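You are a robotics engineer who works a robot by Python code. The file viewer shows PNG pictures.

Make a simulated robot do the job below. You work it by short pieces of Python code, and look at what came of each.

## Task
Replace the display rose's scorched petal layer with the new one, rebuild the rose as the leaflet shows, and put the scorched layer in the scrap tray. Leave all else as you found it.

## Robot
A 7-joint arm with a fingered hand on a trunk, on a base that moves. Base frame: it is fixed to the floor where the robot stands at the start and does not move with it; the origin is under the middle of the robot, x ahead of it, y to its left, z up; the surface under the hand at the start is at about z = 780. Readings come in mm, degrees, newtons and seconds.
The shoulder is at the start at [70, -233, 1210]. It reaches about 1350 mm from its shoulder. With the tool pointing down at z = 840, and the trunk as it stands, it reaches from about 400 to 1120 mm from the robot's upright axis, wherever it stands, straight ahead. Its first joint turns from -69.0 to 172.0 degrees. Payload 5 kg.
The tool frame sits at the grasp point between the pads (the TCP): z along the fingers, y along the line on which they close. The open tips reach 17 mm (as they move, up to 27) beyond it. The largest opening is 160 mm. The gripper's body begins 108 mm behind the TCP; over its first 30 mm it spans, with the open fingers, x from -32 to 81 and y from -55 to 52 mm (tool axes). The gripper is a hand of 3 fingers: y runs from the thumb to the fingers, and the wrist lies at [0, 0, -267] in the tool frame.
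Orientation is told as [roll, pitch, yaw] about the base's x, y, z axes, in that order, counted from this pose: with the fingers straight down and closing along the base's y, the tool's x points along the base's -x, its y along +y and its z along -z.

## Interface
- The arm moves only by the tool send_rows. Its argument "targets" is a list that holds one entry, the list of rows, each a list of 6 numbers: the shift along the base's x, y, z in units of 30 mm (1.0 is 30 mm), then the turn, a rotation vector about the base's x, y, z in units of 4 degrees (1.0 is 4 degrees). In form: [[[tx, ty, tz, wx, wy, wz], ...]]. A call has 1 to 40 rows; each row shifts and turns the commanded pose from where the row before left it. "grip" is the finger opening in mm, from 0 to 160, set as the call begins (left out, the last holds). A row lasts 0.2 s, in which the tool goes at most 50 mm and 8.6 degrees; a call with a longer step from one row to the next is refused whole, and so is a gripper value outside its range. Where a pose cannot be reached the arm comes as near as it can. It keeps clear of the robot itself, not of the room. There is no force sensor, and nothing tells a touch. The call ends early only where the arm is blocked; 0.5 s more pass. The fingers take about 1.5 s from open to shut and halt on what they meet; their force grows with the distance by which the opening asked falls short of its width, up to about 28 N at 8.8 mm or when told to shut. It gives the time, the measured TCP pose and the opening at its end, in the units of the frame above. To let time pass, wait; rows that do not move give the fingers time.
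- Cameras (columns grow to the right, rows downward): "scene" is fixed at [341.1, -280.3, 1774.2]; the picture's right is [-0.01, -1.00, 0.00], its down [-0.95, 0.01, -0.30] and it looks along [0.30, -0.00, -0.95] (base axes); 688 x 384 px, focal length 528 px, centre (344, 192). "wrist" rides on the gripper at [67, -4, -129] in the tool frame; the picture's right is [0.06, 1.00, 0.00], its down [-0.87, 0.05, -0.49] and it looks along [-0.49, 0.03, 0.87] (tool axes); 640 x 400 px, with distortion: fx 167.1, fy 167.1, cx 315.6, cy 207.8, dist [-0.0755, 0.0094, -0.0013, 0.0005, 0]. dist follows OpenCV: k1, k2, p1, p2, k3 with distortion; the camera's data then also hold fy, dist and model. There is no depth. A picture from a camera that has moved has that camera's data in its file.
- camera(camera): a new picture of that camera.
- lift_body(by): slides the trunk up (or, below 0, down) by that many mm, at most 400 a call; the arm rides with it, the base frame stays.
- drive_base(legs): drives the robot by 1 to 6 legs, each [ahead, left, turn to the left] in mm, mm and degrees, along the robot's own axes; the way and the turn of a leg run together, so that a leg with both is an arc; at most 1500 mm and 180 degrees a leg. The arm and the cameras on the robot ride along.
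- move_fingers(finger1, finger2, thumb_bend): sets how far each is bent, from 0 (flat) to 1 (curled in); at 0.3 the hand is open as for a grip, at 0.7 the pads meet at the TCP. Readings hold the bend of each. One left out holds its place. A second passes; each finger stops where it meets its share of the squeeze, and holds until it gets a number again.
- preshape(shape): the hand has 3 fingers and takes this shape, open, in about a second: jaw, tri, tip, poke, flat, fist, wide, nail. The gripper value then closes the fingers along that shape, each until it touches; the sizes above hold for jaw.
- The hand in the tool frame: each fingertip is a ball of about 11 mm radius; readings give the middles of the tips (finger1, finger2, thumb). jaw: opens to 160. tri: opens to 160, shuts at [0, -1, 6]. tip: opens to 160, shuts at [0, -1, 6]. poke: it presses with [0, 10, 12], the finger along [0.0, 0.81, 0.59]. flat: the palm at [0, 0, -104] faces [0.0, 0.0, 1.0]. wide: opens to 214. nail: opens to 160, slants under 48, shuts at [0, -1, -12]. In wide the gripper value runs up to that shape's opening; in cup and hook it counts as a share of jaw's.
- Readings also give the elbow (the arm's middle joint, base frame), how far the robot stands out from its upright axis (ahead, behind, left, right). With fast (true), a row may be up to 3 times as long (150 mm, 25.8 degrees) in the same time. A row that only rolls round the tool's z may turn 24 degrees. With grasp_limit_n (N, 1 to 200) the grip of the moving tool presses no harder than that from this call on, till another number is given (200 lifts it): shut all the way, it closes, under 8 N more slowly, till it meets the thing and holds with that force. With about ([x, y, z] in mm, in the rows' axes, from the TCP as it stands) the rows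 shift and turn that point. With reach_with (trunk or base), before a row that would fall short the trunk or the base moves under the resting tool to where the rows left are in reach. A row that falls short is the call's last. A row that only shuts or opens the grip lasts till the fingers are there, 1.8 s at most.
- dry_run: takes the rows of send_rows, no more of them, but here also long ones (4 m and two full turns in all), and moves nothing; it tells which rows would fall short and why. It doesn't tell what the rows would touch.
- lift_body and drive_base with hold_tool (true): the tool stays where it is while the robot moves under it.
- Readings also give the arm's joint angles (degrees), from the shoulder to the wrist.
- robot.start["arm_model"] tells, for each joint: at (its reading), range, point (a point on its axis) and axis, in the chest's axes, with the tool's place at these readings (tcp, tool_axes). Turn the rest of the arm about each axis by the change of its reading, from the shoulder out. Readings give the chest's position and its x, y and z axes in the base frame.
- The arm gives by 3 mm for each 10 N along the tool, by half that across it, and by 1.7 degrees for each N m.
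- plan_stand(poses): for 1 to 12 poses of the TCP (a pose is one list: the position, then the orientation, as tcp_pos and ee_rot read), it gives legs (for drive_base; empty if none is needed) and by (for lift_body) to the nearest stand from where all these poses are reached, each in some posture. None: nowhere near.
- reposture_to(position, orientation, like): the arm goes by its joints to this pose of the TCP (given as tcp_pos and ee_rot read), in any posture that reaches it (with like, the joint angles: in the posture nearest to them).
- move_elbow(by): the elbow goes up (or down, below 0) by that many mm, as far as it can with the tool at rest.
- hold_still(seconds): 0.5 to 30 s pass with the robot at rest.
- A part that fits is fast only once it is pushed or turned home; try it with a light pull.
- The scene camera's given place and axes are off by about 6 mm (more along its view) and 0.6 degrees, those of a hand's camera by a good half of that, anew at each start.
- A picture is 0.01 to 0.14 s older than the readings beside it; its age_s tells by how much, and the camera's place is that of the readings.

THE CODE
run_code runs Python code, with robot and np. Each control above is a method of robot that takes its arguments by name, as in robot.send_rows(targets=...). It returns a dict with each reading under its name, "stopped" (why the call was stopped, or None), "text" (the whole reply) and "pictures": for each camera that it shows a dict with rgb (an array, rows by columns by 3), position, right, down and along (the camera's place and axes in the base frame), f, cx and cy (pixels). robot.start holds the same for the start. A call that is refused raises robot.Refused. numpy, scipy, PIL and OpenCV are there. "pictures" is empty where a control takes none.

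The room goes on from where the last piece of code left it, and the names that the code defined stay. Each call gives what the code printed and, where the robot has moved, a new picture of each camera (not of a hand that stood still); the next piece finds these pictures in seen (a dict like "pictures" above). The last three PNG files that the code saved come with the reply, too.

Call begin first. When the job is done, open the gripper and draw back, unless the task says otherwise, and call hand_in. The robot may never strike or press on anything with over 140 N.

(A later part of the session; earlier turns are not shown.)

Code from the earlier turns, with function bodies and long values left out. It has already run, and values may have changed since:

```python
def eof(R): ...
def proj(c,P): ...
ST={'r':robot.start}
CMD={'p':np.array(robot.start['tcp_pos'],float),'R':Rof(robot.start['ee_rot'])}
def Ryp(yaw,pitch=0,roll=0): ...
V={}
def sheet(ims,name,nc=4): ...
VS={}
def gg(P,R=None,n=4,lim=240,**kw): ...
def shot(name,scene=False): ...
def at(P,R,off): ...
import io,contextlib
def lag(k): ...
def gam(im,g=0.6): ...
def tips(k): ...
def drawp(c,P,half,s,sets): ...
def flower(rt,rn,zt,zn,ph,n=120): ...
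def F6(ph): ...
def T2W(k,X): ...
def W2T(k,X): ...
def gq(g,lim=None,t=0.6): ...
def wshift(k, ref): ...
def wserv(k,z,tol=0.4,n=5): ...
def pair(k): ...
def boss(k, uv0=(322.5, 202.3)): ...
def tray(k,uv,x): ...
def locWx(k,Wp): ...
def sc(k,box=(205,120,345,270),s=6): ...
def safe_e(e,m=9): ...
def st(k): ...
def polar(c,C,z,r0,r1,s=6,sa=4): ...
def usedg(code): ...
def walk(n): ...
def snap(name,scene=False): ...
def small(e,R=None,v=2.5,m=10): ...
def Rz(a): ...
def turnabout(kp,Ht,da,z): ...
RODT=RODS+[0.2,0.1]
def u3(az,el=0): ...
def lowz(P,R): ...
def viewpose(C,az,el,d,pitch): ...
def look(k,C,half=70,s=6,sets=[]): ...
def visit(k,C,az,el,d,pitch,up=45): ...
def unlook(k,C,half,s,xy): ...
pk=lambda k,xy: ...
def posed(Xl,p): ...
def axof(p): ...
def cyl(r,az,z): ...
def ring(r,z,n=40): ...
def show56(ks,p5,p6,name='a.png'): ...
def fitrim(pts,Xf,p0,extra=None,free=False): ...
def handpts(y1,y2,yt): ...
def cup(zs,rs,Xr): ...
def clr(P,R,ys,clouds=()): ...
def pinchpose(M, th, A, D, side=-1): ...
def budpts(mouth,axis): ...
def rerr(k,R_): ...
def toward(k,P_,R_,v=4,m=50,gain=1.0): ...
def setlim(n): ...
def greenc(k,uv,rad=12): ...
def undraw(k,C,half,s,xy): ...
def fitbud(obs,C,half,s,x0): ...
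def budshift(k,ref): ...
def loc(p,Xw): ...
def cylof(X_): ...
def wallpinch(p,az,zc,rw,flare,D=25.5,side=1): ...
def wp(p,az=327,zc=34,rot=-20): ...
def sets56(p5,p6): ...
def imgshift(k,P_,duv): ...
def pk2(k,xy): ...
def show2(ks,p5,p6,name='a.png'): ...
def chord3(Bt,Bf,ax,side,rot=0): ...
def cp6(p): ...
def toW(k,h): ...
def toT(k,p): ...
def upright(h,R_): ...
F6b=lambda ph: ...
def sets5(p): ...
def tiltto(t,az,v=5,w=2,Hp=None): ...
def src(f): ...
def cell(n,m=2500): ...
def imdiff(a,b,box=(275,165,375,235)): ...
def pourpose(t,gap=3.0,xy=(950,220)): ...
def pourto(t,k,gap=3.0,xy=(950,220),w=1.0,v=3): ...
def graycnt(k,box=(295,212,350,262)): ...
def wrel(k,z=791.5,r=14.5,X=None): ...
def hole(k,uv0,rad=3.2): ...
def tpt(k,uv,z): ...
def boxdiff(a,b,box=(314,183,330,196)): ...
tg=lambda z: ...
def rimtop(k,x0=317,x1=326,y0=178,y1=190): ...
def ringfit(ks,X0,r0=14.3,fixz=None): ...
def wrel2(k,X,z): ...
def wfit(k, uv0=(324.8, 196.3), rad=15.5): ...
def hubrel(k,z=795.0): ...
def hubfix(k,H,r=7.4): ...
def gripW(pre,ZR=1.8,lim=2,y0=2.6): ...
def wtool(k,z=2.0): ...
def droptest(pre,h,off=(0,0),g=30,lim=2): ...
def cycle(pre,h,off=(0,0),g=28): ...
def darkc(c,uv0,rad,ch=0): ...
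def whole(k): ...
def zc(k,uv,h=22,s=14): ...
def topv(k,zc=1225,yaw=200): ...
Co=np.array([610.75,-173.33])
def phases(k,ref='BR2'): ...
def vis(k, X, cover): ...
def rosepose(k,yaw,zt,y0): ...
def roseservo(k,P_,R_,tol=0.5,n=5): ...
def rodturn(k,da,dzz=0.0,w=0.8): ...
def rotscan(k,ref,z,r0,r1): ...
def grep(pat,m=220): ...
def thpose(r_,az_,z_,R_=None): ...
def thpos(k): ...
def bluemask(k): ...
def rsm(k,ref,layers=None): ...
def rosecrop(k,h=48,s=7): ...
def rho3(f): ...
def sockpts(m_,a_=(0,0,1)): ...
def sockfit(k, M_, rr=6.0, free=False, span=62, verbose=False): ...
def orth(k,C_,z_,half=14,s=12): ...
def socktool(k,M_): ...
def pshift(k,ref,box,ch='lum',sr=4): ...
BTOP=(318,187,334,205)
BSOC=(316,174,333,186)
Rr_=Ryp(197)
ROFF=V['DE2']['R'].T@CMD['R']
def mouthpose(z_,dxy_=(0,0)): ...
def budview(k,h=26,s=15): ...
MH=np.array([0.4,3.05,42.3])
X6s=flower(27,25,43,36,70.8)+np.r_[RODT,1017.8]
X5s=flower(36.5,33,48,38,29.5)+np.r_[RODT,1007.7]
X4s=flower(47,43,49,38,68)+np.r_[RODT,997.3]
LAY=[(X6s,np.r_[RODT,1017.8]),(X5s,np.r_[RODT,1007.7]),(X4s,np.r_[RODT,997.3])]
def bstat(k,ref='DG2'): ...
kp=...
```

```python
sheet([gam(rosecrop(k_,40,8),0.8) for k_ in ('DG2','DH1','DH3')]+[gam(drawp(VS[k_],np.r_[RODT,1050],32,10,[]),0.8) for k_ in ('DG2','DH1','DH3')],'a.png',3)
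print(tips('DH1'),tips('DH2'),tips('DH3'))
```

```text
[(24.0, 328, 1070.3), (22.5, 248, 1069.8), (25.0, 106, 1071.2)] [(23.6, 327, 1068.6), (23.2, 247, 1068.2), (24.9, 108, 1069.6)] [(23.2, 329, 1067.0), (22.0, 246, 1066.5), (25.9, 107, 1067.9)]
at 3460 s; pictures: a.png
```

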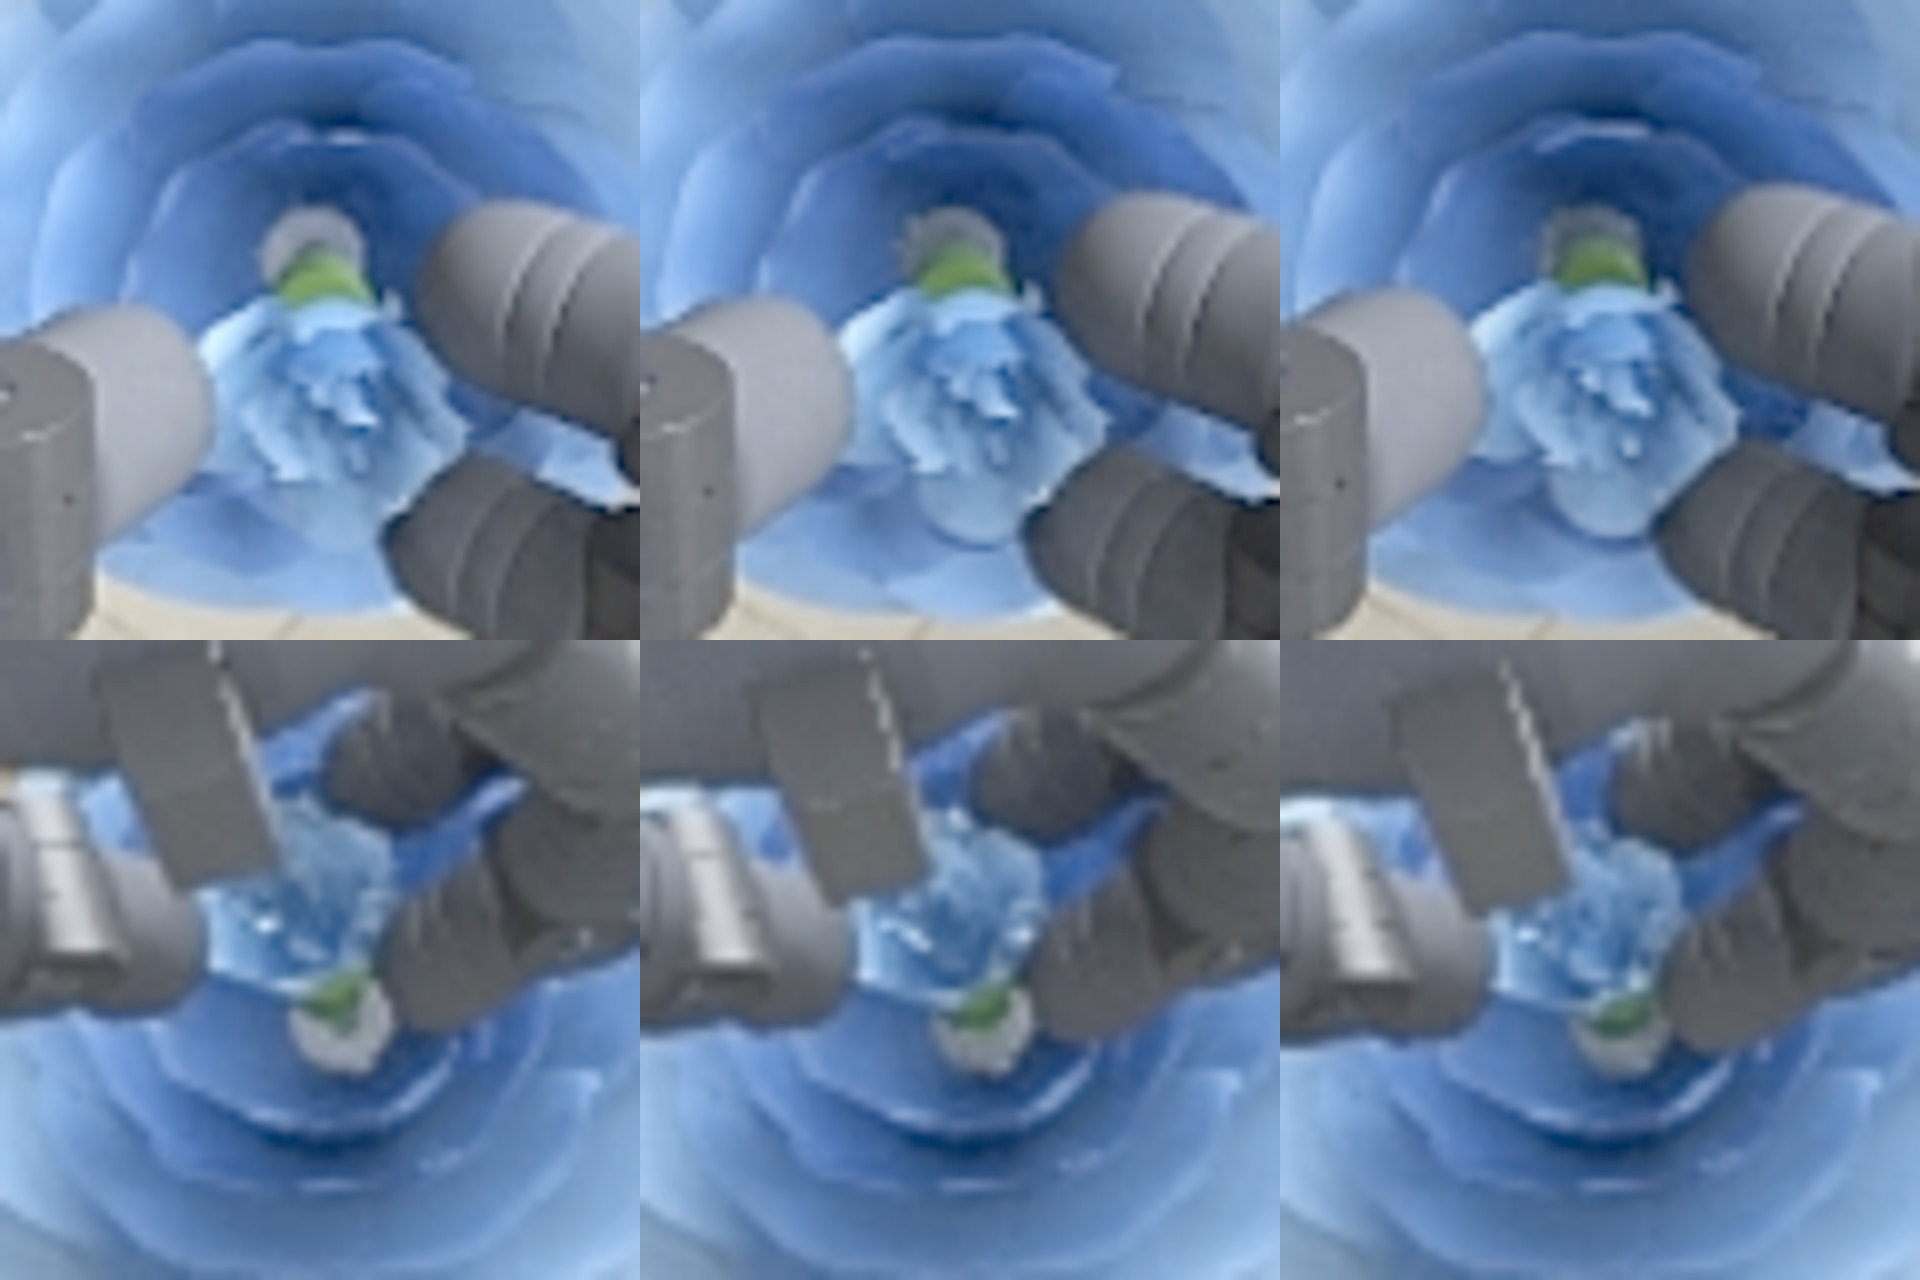

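```python
for i,z_ in enumerate((1029,1027.6,1026.3)):
    toward(kp,mouthpose(z_),Rr_,v=1,m=4,gain=0.9); kq=kp; kp='DI%d'%i; shot(kp,True); lag(kp); t_,s_,m_=bstat(kp); print('   step',rsm(kp,kq))
    lz=(V[kp]['tcp'][2]-V[kp]['cmd'][2])-(V['DG2']['tcp'][2]-V['DG2']['cmd'][2])
    if np.abs(t_[:2]).max()>0.7 or lz>1.6: break
print(tips(kp))
sheet([gam(rosecrop(k_,40,8),0.8) for k_ in ('DH3',kq,kp)]+[gam(drawp(VS[k_],np.r_[RODT,1050],32,10,[]),0.8) for k_ in ('DH3',kq,kp)],'a.png',3)
```

```text
DI0 mouth [   0.2   -0.3 1029.4] lagz 0.5 top [-0.3   0.6   0.91] sock [-0.2   0.3   0.98] 20.9 [tilt 1.1 az 48 rot 12.8 n 32] [tilt 0.2 az 86 rot -0.9 n 53] [tilt 0.3 az 41 rot 0.3 n 41]
   step [tilt 0.1 az 354 rot 1.0 n 41] [tilt 0.2 az 278 rot 0.0 n 57] [tilt 0.1 az 353 rot -0.1 n 44]
DI1 mouth [  -0.4   -1.2 1027.5] lagz 0.2 top [0.   1.5  0.93] sock [-0.7   0.7   0.99] 19.8 [tilt 0.8 az 318 rot 12.5 n 23] [tilt 1.0 az 215 rot -1.4 n 52] [tilt 0.6 az 210 rot -0.4 n 44]
   step [tilt 1.2 az 238 rot -0.3 n 40] [tilt 1.2 az 218 rot 0.9 n 57] [tilt 0.8 az 222 rot -0.4 n 42]
[(22.6, 325, 1063.7), (23.1, 245, 1063.9), (22.3, 108, 1065.4)]
at 3463 s; pictures: scene, wrist, a.png
```

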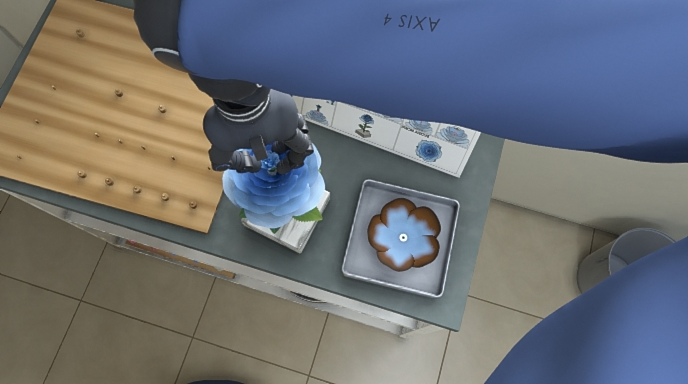

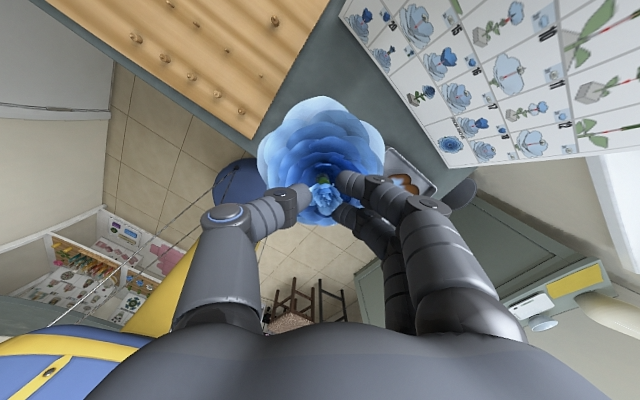

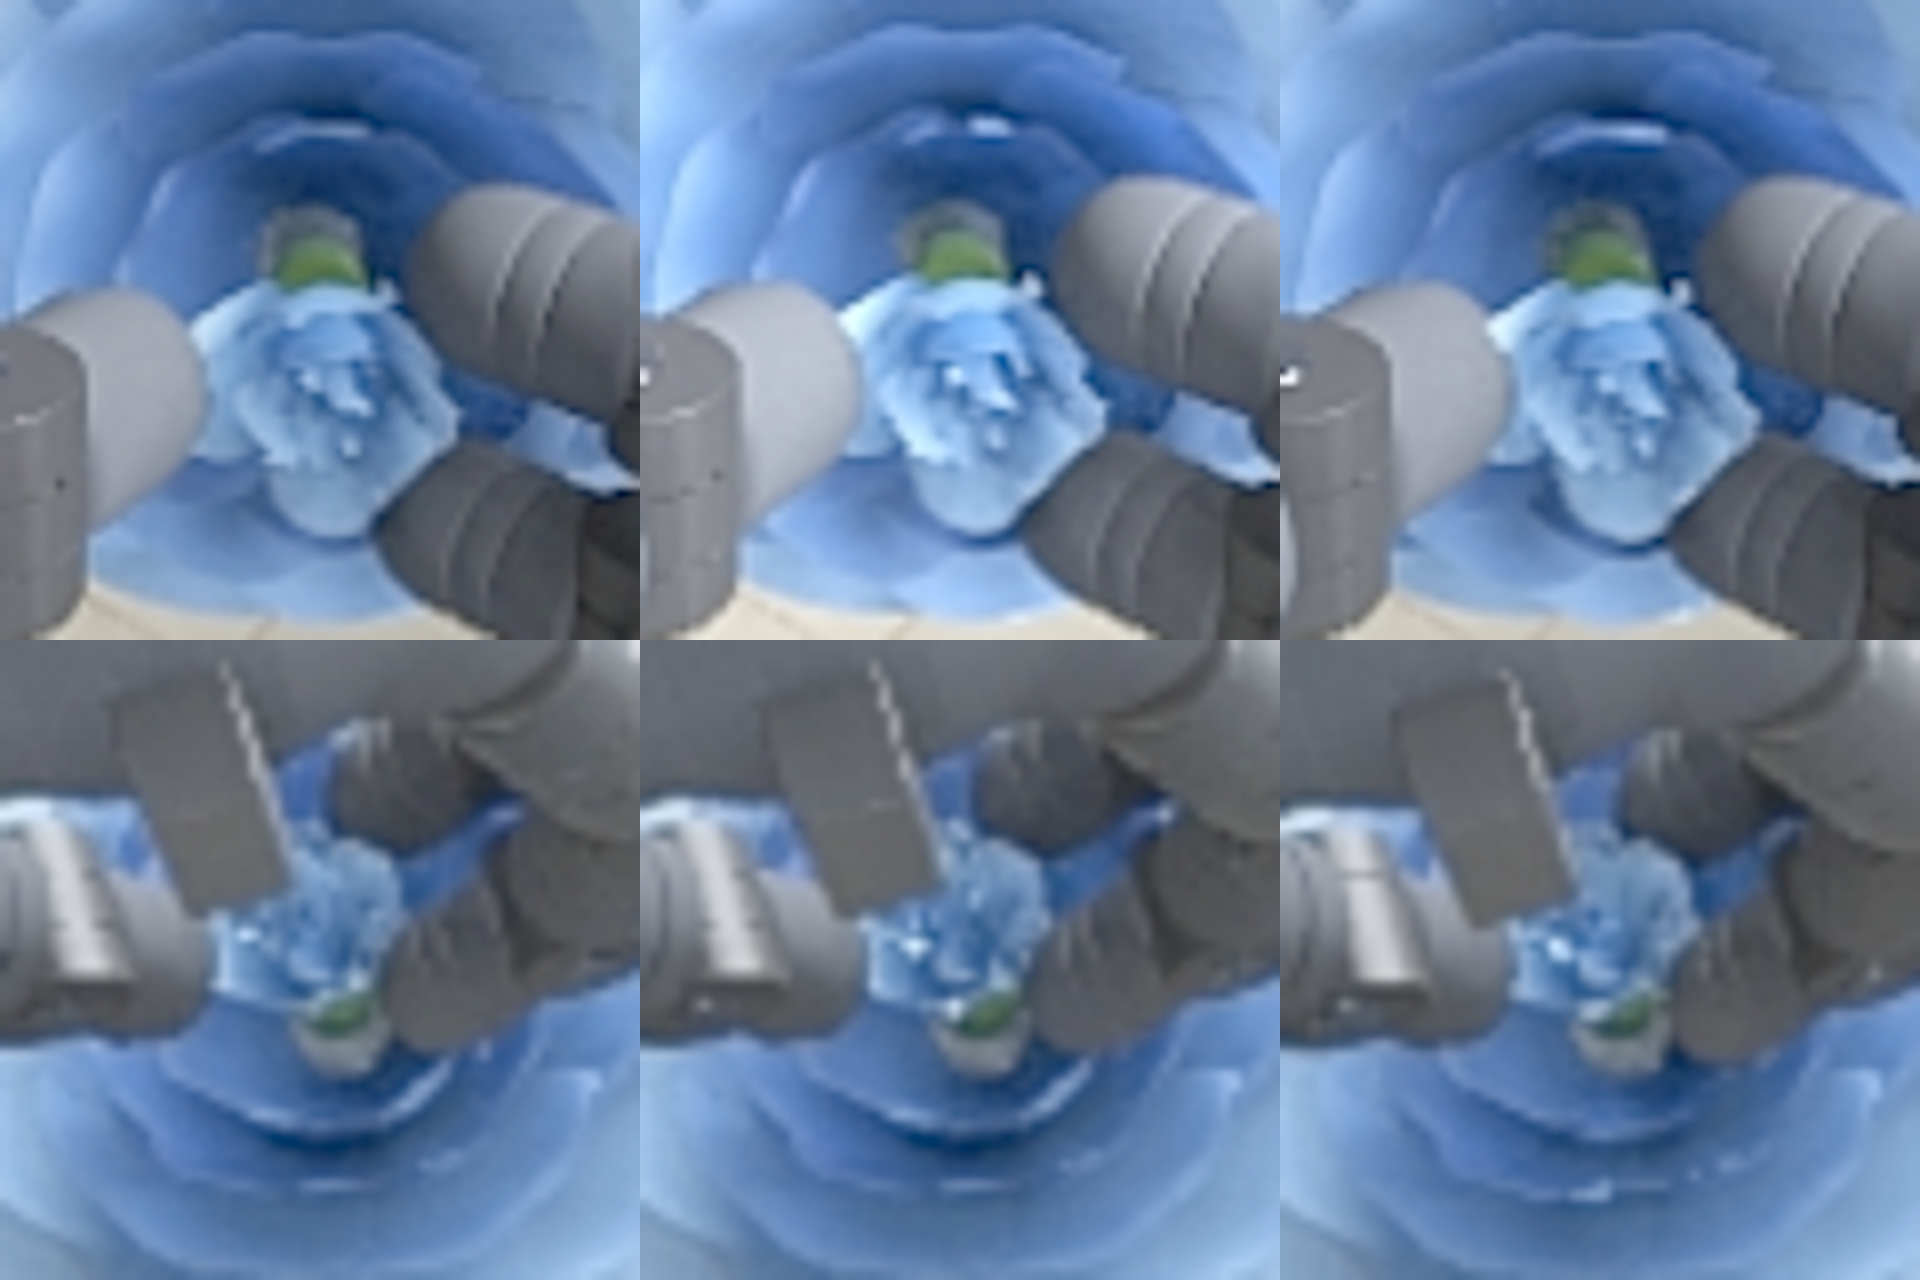

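```python
toward(kp,mouthpose(1027.7),Rr_,v=1,m=3,gain=0.8); shot('DJ0',True); lag('DJ0'); bstat('DJ0')
gq(24.5,3,0.8); shot('DJ1',True); lag('DJ1'); bstat('DJ1'); print(rho3(ST['r']['fingertips']))
sheet([gam(rosecrop(k_,30,10),0.8) for k_ in ('DI1','DJ0','DJ1')]+[gam(drawp(VS[k_],np.r_[RODT,1050],25,12,[]),0.8) for k_ in ('DI1','DJ0','DJ1')],'a.png',3)
```

```text
DJ0 mouth [   0.3   -0.1 1027.6] lagz 0.2 top [0.2  1.2  0.92] sock [-0.2   1.    0.97] 20.0 [tilt 0.2 az 121 rot -4.4 n 24] [tilt 0.5 az 188 rot 0.4 n 53] [tilt 0.2 az 233 rot -0.3 n 44]
DJ1 mouth [   0.4    0.  1027.3] lagz -0.2 top [0.3  2.   0.93] sock [0.2  1.5  0.97] 25.1 [tilt 0.4 az 8 rot 12.3 n 21] [tilt 0.7 az 224 rot 0.1 n 52] [tilt 0.5 az 240 rot 0.4 n 39]
[-0.8  3.  13.6]
at 3466 s; pictures: scene, wrist, a.png
```

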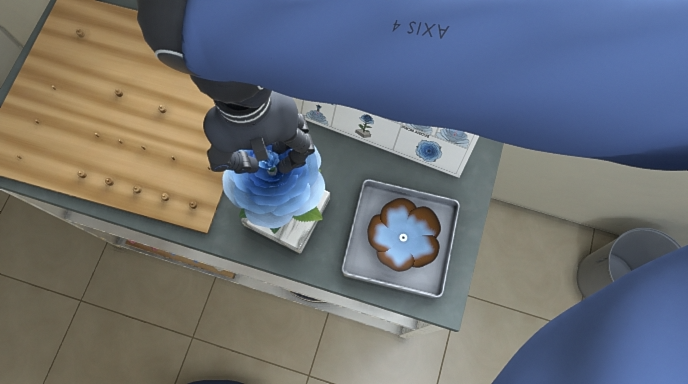

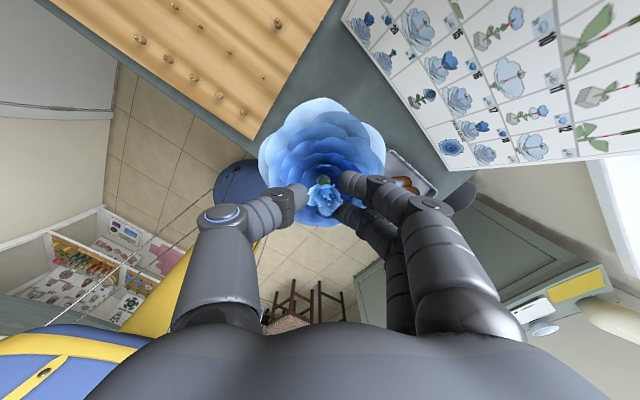

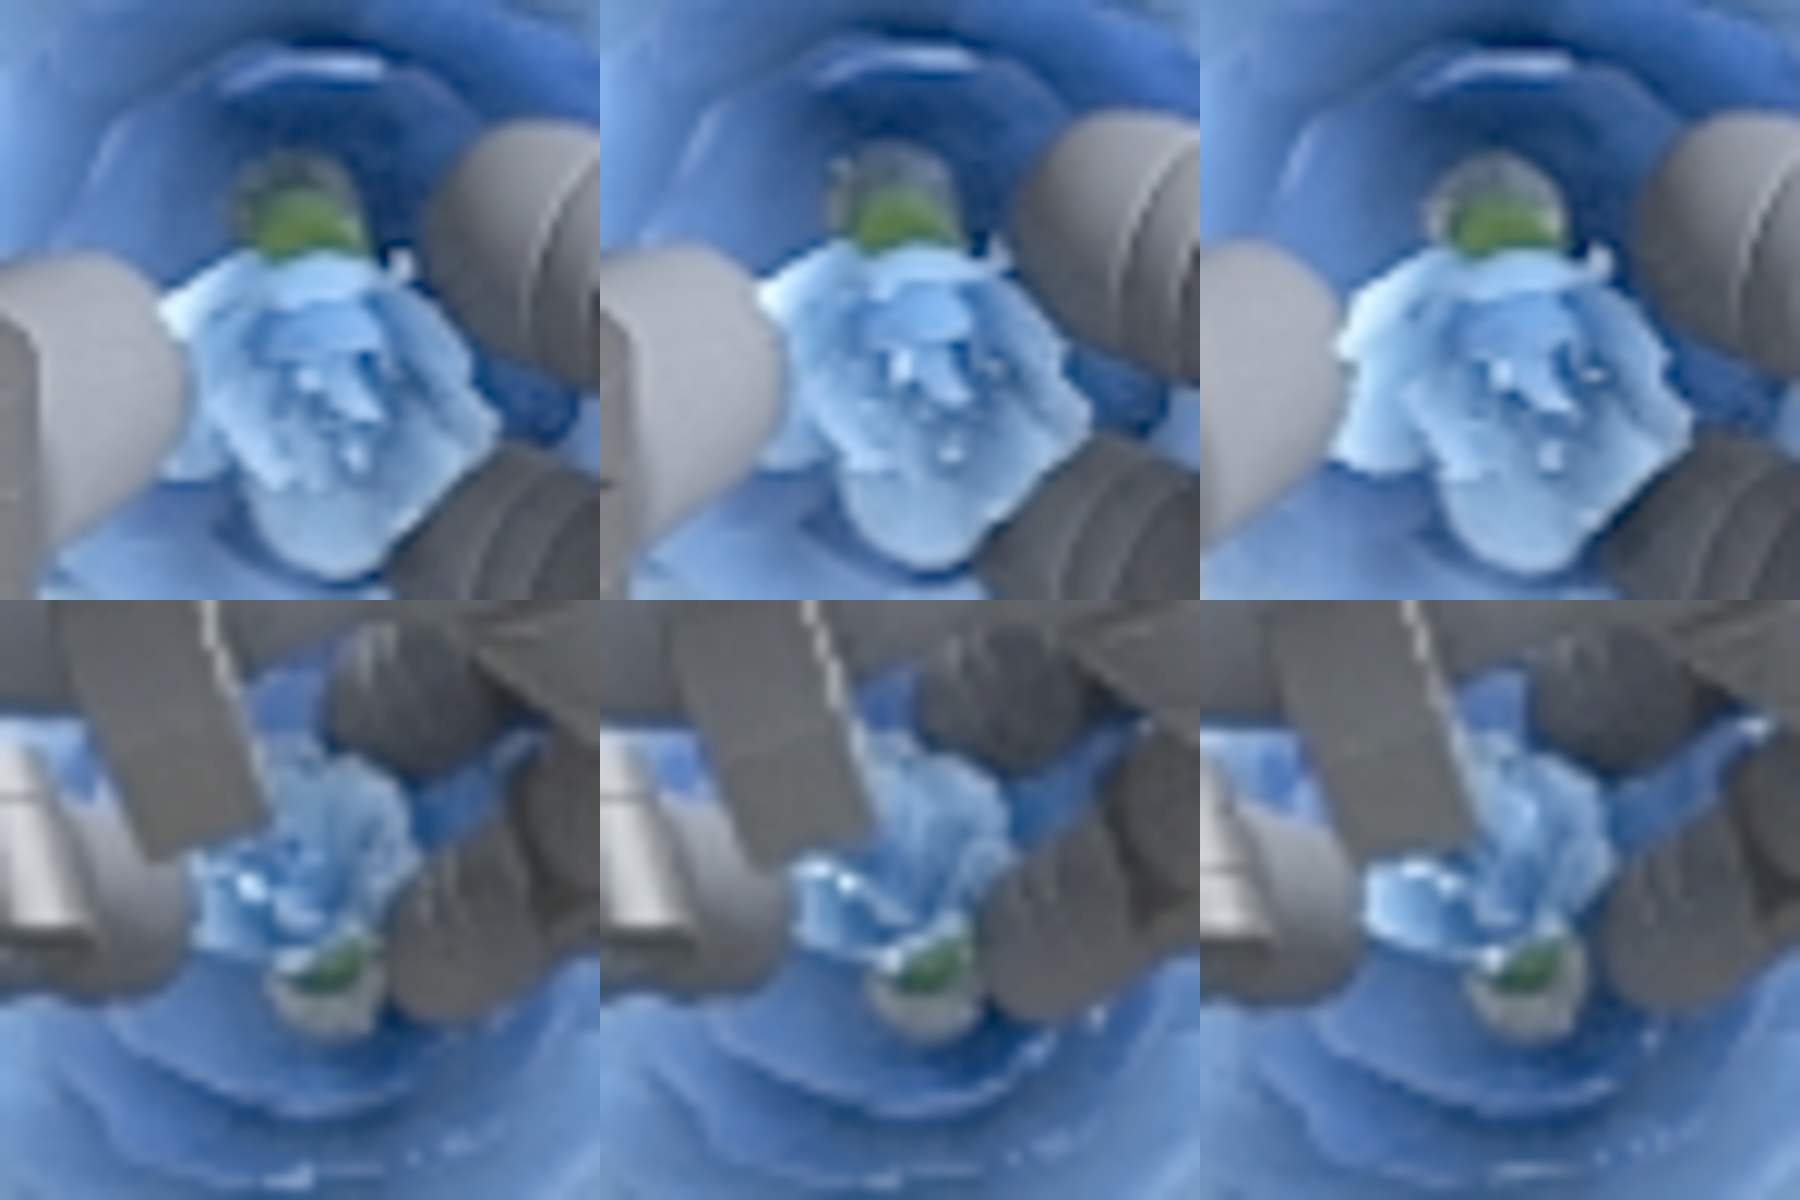

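```python
def budz_(k):
    t_=pshift(k,'DG2',BTOP,sr=7); s_=pshift(k,'DG2',(317,177,332,186),'green',sr=5); m_=T2W(k,MH)[0]-np.r_[RODT,0]
    lz=(V[k]['tcp'][2]-V[k]['cmd'][2])-(V['DG2']['tcp'][2]-V['DG2']['cmd'][2])
    # rows in the picture per mm of rise, and the share that a sideways offset of the hand explains
    d_=W2T(k,np.r_[RODT,m_[2]])[0]-MH; Pt=MH+[0,0,-40]
    J=lambda P_,dv: (proj(V[k],T2W(k,P_+dv))[0]-proj(V[k],T2W(k,P_))[0])
    zt=(t_[1]-J(Pt,d_*[1,1,0])[1])/J(Pt,np.array([0,0,-1.]))[1]; zs=(s_[1]-J(MH,d_*[1,1,0])[1])/J(MH,np.array([0,0,-1.]))[1]
    print(k,'hand',m_.round(1),'lag %.1f'%lz,'top',t_,'sock',s_,'bud z free %.1f %.1f held %.1f'%(m_[2]+zt,m_[2]+zs,m_[2]+t_[1]/J(Pt,np.array([0,0,-1.]))[1]),ST['r']['opening'],rho3(ST['r']['fingertips'])); return lz
budz_('DJ1')
toward('DJ1',mouthpose(1031.8),Rr_,v=1.5,m=6); shot('DK0',True); lag('DK0'); budz_('DK0')
if np.abs(T2W('DK0',MH)[0][:2]-RODT).max()>0.7:
    toward('DK0',mouthpose(1031.8),Rr_,v=1,m=3,gain=0.8); shot('DK0',True); lag('DK0'); budz_('DK0')
gq(12,3,0.8); shot('DK1',True); lag('DK1'); budz_('DK1')
gq(8,9,0.8); shot('DK2',True); lag('DK2'); budz_('DK2')
sheet([gam(rosecrop(k_,30,10),0.8) for k_ in ('DK0','DK1','DK2')]+[gam(drawp(VS[k_],np.r_[RODT,1050],25,12,[]),0.8) for k_ in ('DK0','DK1','DK2')],'a.png',3)
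```

```text
DJ1 hand [   0.4    0.  1027.3] lag -0.2 top [0.3  2.   0.93] sock [0.2  1.5  0.97] bud z free 1030.5 1030.9 held 1031.3 25.1 [-0.8  3.  13.6]
DK0 hand [   0.4    0.  1032.3] lag 0.3 top [-0.7  -0.3   0.89] sock [-0.2  -0.3   0.98] bud z free 1030.9 1030.4 held 1031.7 23.4 [ 0.2  2.6 14.5]
DK1 hand [   0.3    0.  1032.1] lag 0.2 top [-0.2  -0.1   0.94] sock [-0.1  -0.2   0.99] bud z free 1031.3 1030.7 held 1031.9 19.0 [-0.9  2.2 12.4]
DK2 hand [   0.4    0.1 1032.2] lag 0.3 top [0.6  0.1  0.94] sock [0.   0.   0.99] bud z free 1031.6 1031.2 held 1032.5 19.0 [ 0.4  2.6 11.2]
at 3472 s; pictures: scene, wrist, a.png
```

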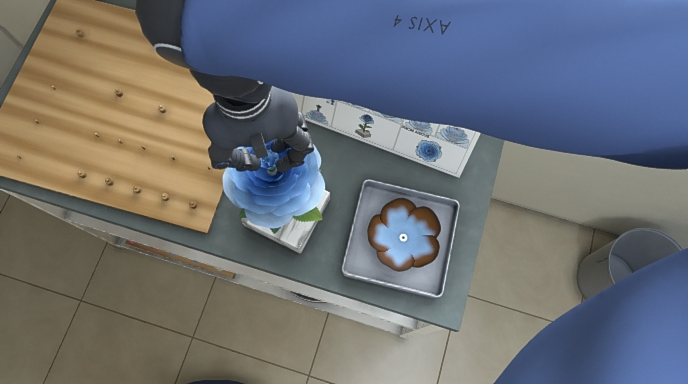

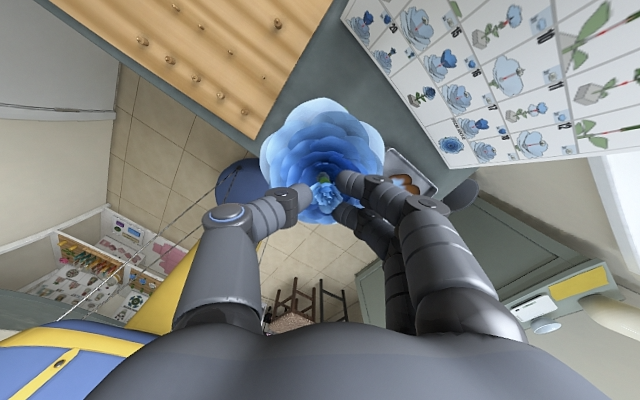

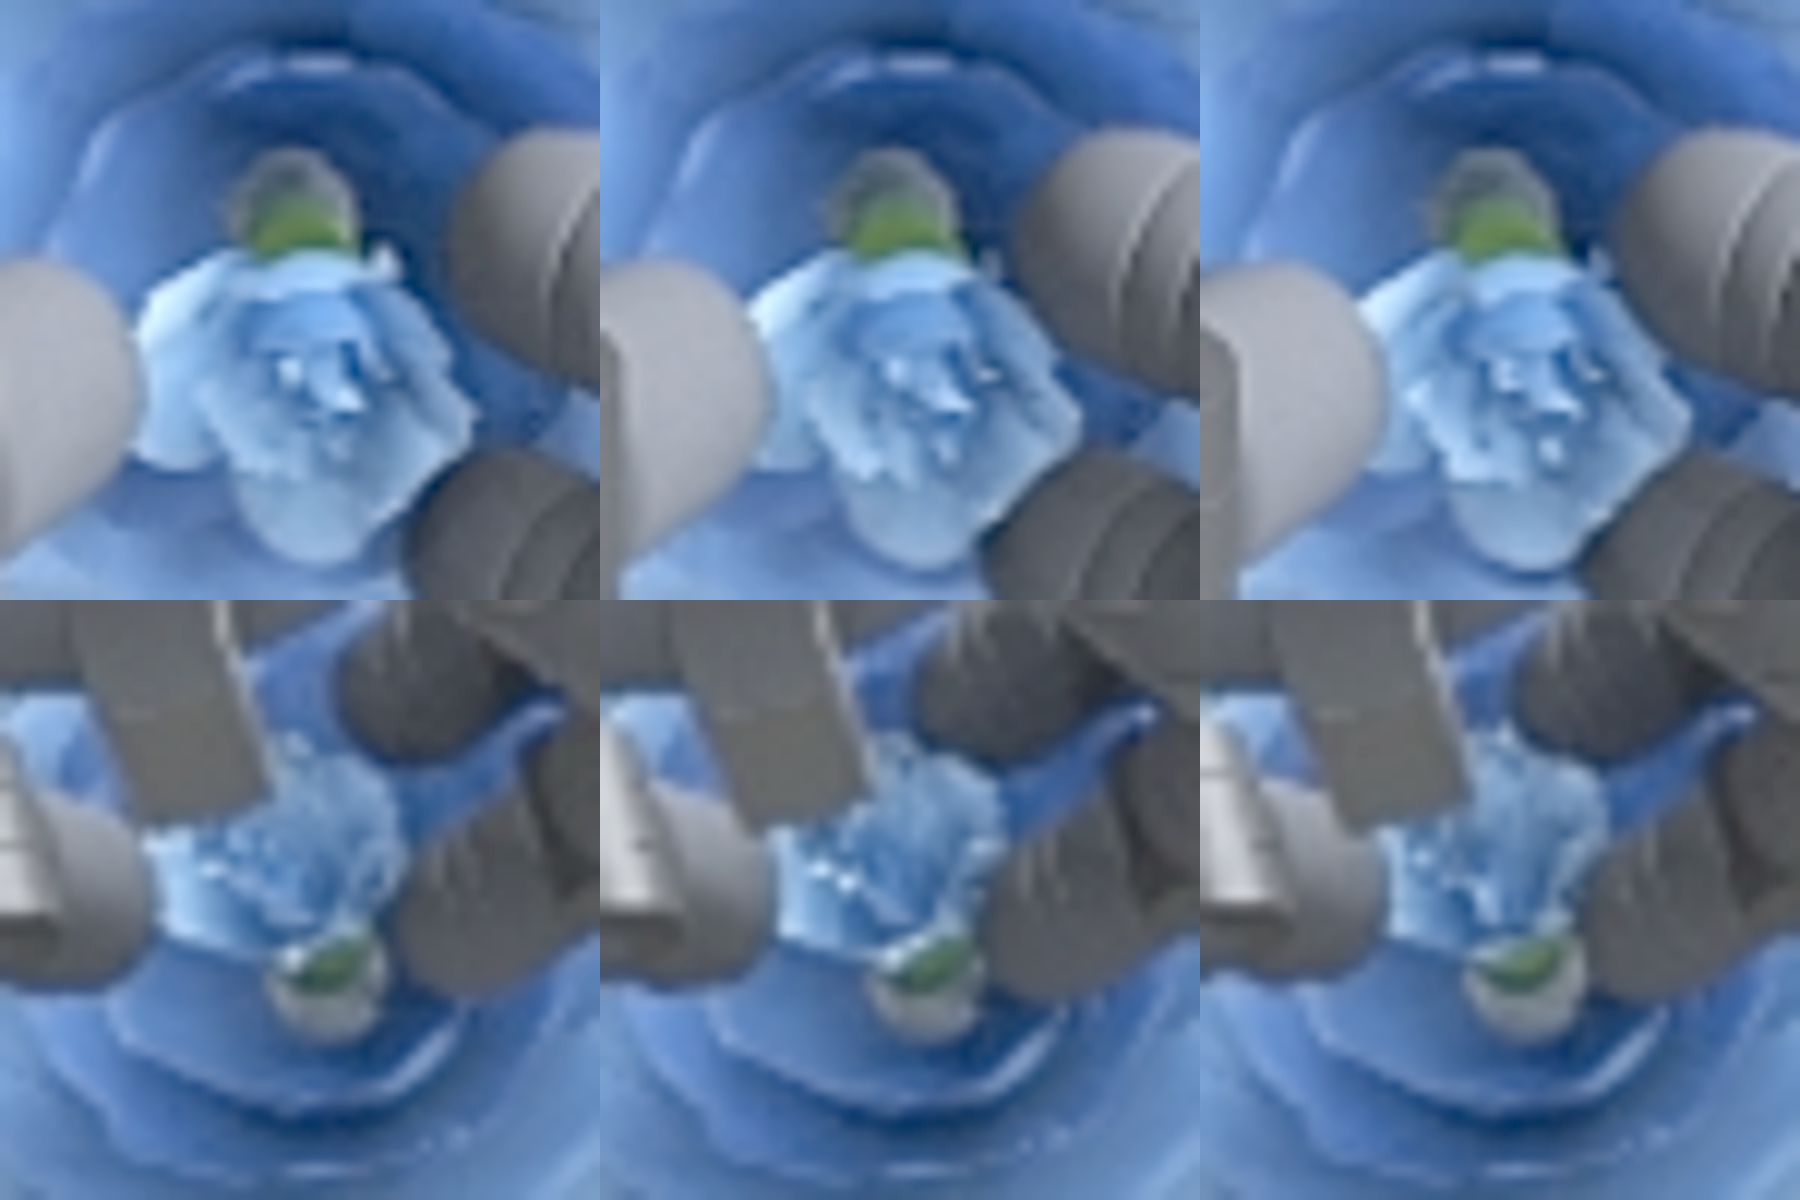

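```python
kp='DK2'; ks=[]
for i in range(4):
    m_=T2W(kp,MH)[0]-np.r_[RODT,0]; e_=np.r_[-m_[:2]*0.6,-1.5]
    if m_[2]<1028.0: break
    small(e_,v=1,m=3); kp='DL%d'%i; shot(kp,True); lag(kp); lz=budz_(kp); ks.append(kp); print('    ',rsm(kp,'DK2',LAY[1:]))
    if lz>3: break
ks=(['DK2']+ks)[-3:]
sheet([gam(rosecrop(k_,30,10),0.8) for k_ in ks]+[gam(drawp(VS[k_],np.r_[RODT,1050],25,12,[]),0.8) for k_ in ks],'a.png',3)
```

```text
DL0 hand [  -0.1    0.2 1031.4] lag 0.9 top [0.7  0.1  0.94] sock [0.6  0.   0.98] bud z free 1031.7 1031.6 held 1031.6 19.0 [ 0.4  2.6 11.2]
     [tilt 0.3 az 245 rot -0.1 n 62] [tilt 0.4 az 257 rot -0.3 n 49]
DL1 hand [  -0.2    0.1 1030.6] lag 1.6 top [0.7  0.3  0.93] sock [0.5  0.   0.98] bud z free 1031.4 1030.9 held 1031.2 19.0 [ 0.4  2.6 11.2]
     [tilt 0.3 az 256 rot 0.5 n 62] [tilt 0.4 az 273 rot -0.3 n 46]
DL2 hand [  -0.5    0.9 1029.4] lag 1.9 top [0.9  0.4  0.92] sock [1.1  0.   0.98] bud z free 1030.5 1029.8 held 1030.2 19.0 [ 0.4  2.6 11.2]
     [tilt 0.1 az 178 rot 0.2 n 61] [tilt 0.2 az 213 rot -0.2 n 47]
DL3 hand [   0.2    0.4 1028.9] lag 2.9 top [0.8  0.5  0.93] sock [0.7  0.6  0.97] bud z free 1029.2 1029.8 held 1029.9 19.1 [ 0.4  2.6 11.2]
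     [tilt 0.4 az 293 rot 1.0 n 56] [tilt 0.4 az 291 rot -0.4 n 43]
at 3477 s; pictures: scene, wrist, a.png
```

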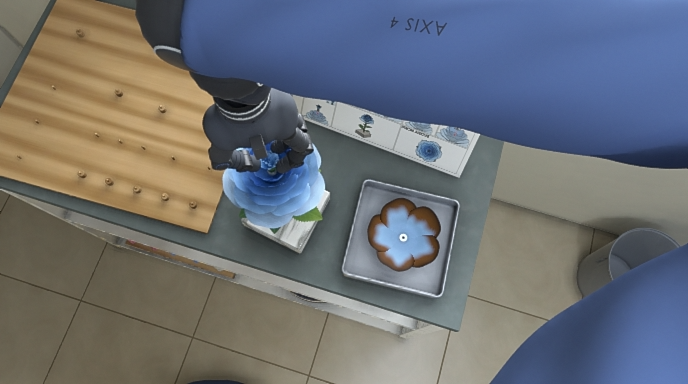

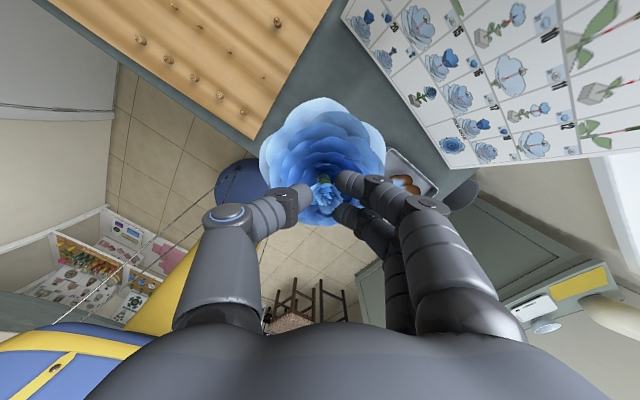

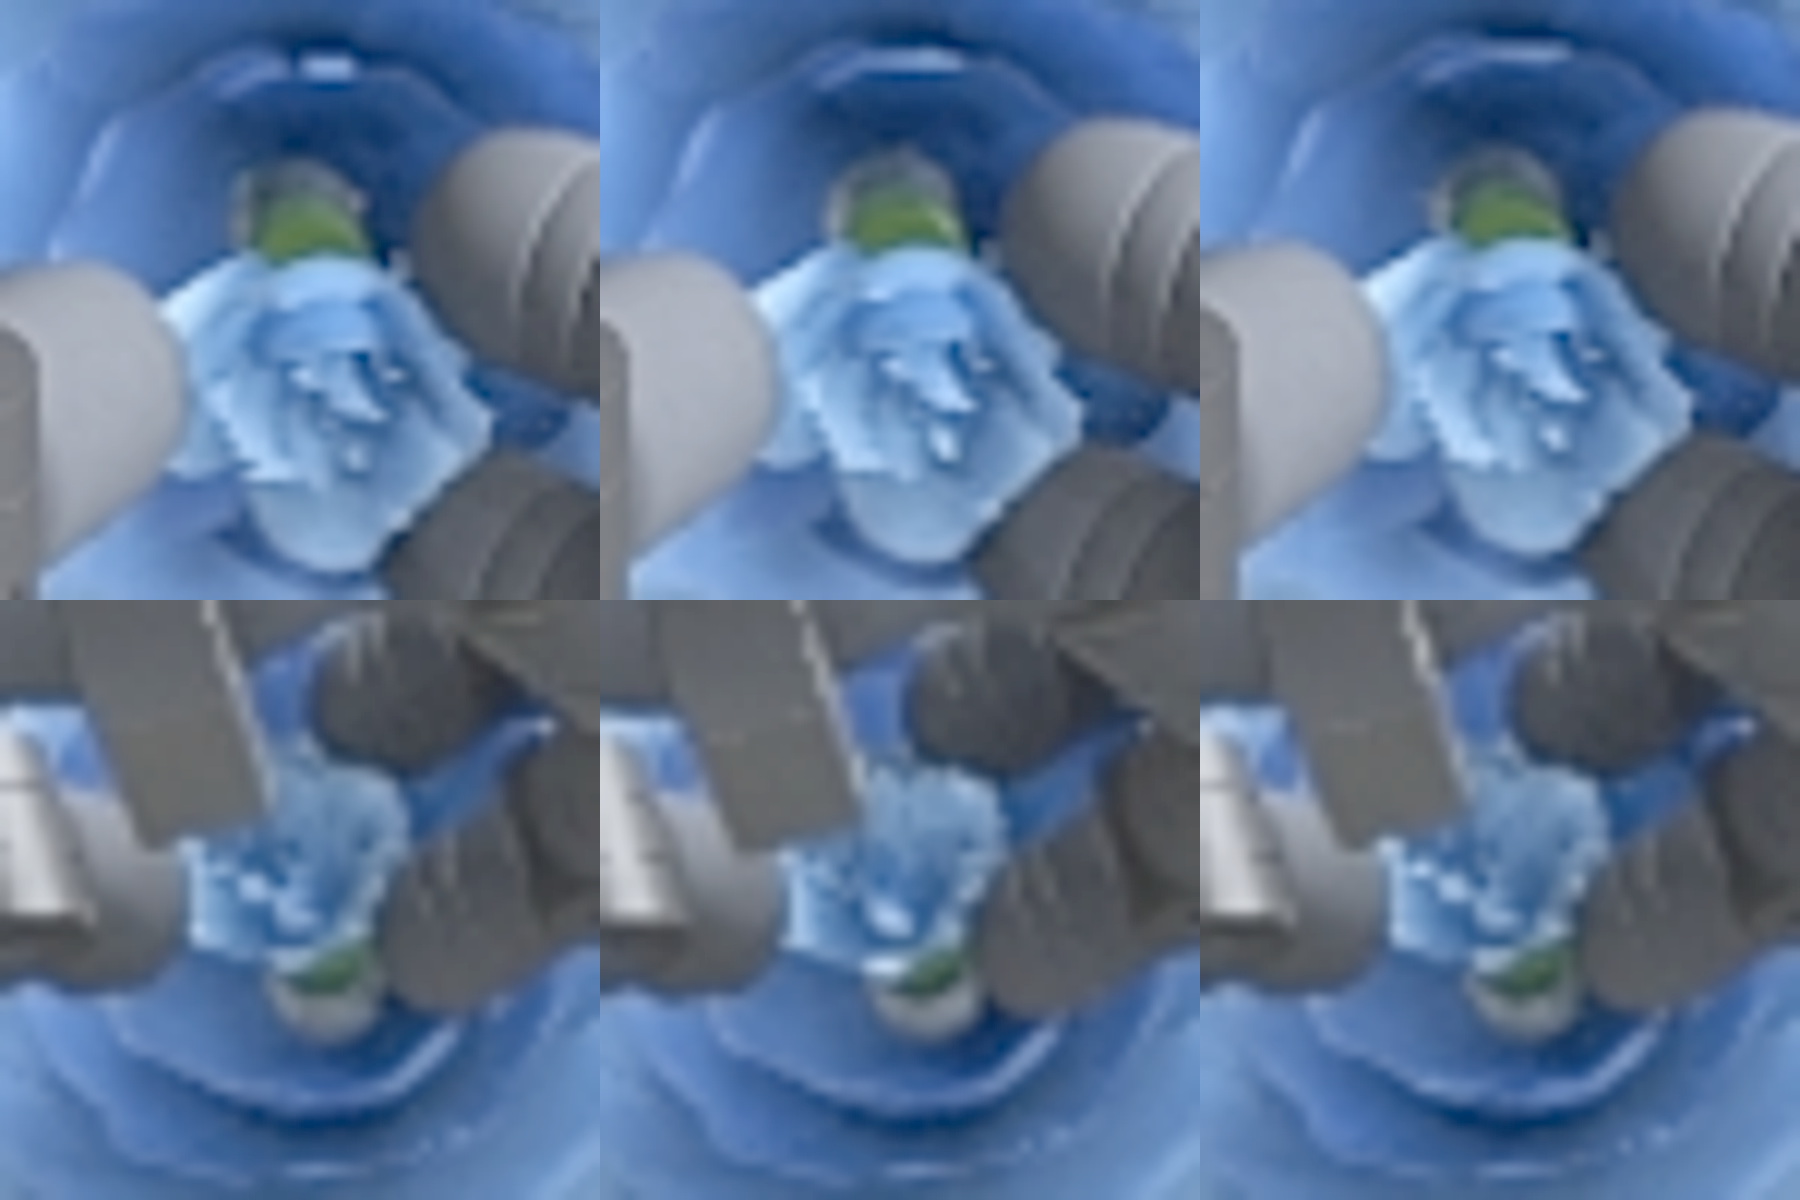

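```python
def budcmp(k,C_,h=22,s=14):
    ax=np.array([np.r_[C_,z_] for z_ in (1025,1035,1045,1055,1060,1065,1070,1075)]); hubr=ring(7.4,1024.3,24)+np.r_[C_,0]
    return gam(drawp(V[k],np.r_[C_,1050],h,s,[(ax,(255,0,0)),(hubr,(255,255,0))]),0.85)
for k_ in ('bud_h','bud_1','bud_2','z2','z3_3','zg24'):
    lag(k_); print(k_,V[k_]['tcp'],eof(V[k_]['R']))
sheet([budcmp(k_,Co) for k_ in ('bud_1','bud_2','z2')]+[budcmp(k_,RODT) for k_ in ('DJ1','DK0','DL3')],'a.png',3)
```

```text
bud_h [ 610.94 -168.59 1091.24] [  -0.35   -0.05 -170.21]
bud_1 [ 610.25 -168.15 1073.55] [  -0.34   -0.02 -170.21]
bud_2 [ 610.49 -167.56 1068.82] [  -0.37   -0.08 -170.25]
z2 [ 608.62 -170.5  1071.97] [  -0.38    0.02 -154.9 ]
z3_3 [ 609.6  -170.49 1068.1 ] [  -0.36   -0.01 -154.91]
zg24 [ 609.72 -170.67 1068.77] [  -0.27    0.04 -154.9 ]
at 3477 s; pictures: a.png
```

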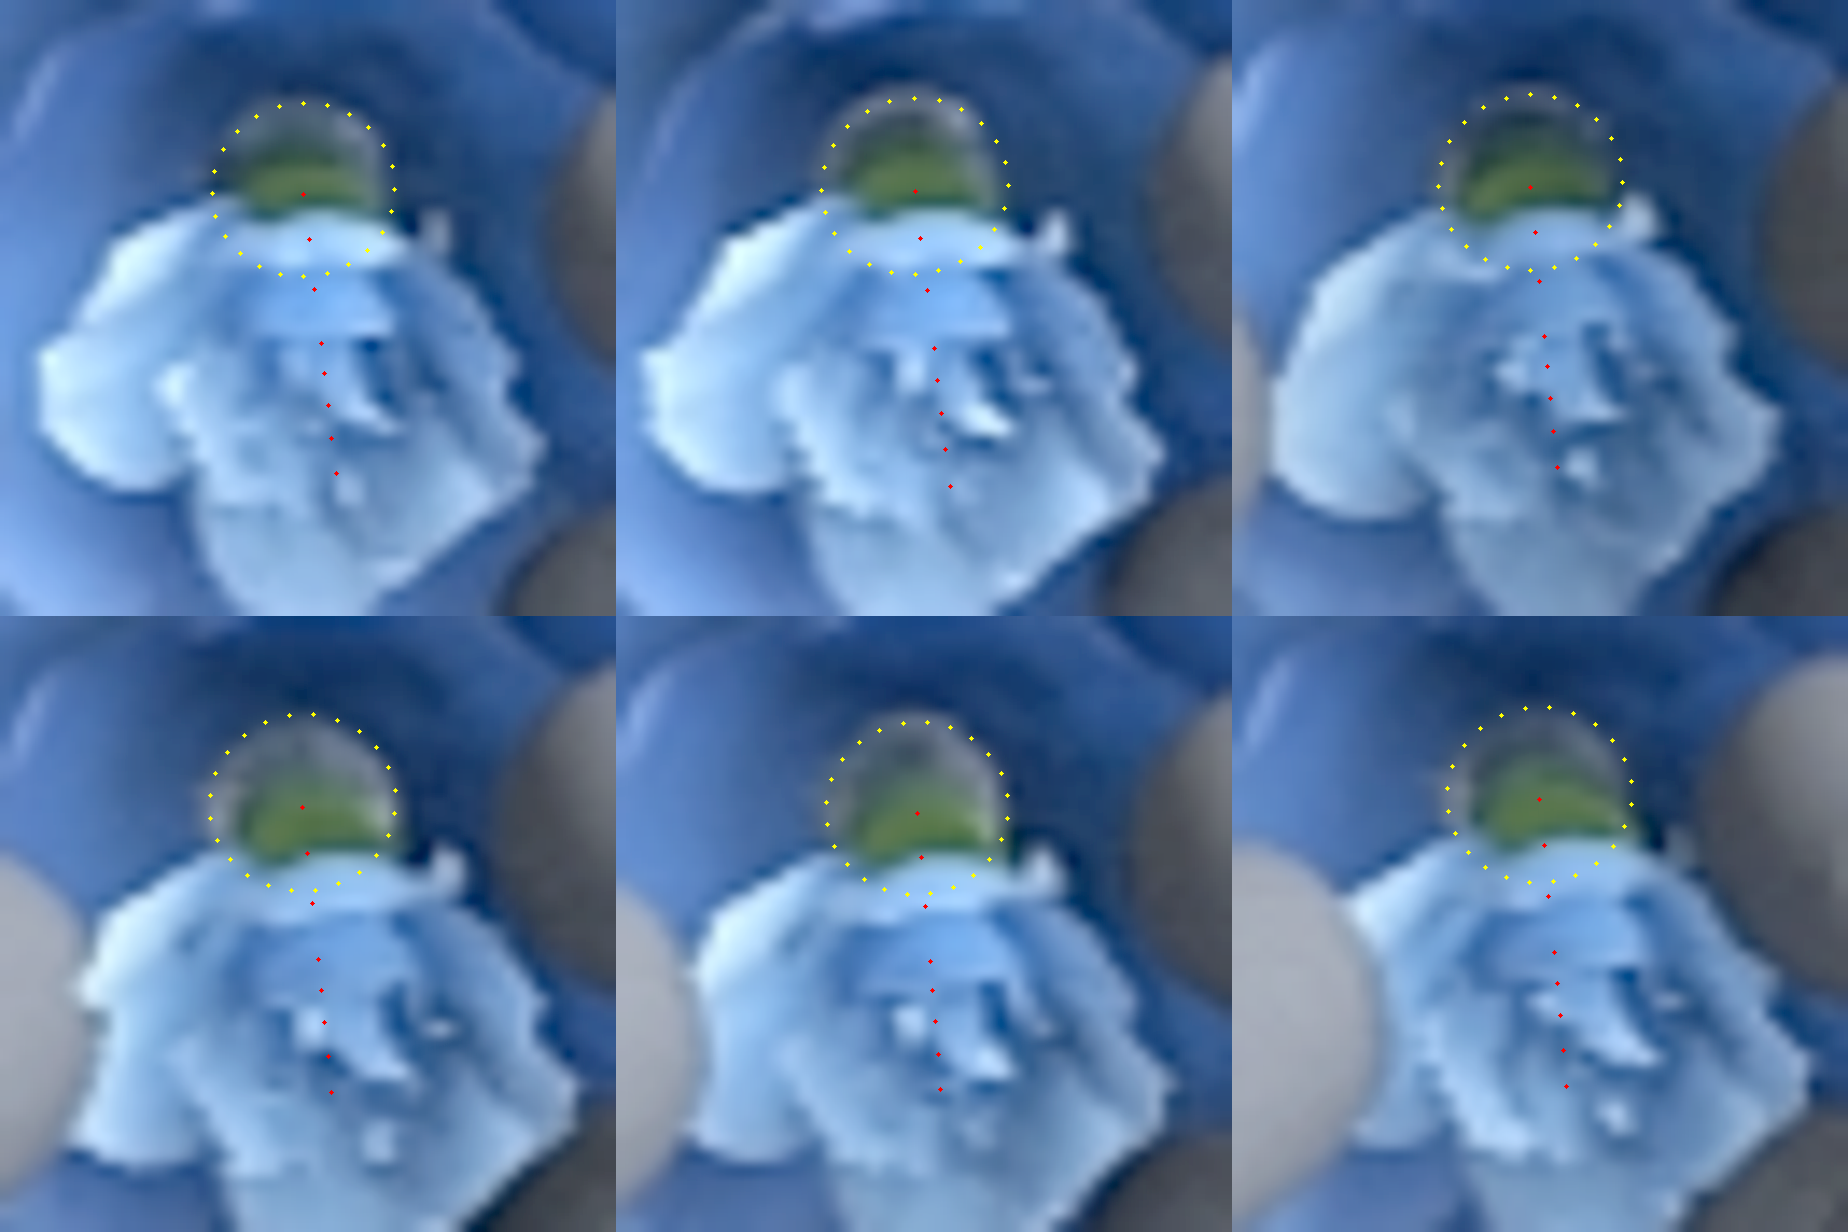

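```python
small([0,0,4.6],v=1.5); shot('DM0',True); lag('DM0'); budz_('DM0')
gq(23.5,3,0.8); shot('DM1',True); lag('DM1'); budz_('DM1')
toward('DM1',mouthpose(1035),Rr_,v=1.5,m=7); shot('DM2',True); lag('DM2'); budz_('DM2')
sheet([budcmp(k_,RODT) for k_ in ('DM0','DM1','DM2')]+[gam(drawp(VS[k_],np.r_[RODT,1050],22,14,[]),0.8) for k_ in ('DM0','DM1','DM2')],'a.png',3); print(tips('DM2'))
```

```text
DM0 hand [   0.4    0.3 1029.4] lag -1.1 top [0.7  0.1  0.93] sock [0.3  0.3  0.97] bud z free 1028.6 1029.1 held 1029.6 18.6 [ 0.4  2.6 11.2]
DM1 hand [   0.5    0.2 1029.8] lag -0.8 top [ 0.4  -0.1   0.94] sock [0.2  0.2  0.97] bud z free 1028.4 1028.9 held 1029.6 22.9 [-0.4  2.7 13.2]
DM2 hand [  -0.2   -0.2 1035.5] lag -0.3 top [-0.1  -3.    0.91] sock [ 0.   -2.2   0.98] bud z free 1030.0 1029.4 held 1029.4 23.1 [ 0.7  2.1 13.9]
[(24.7, 326, 1071.5), (23.9, 250, 1072.3), (26.8, 107, 1072.2)]
at 3483 s; pictures: scene, wrist, a.png
```

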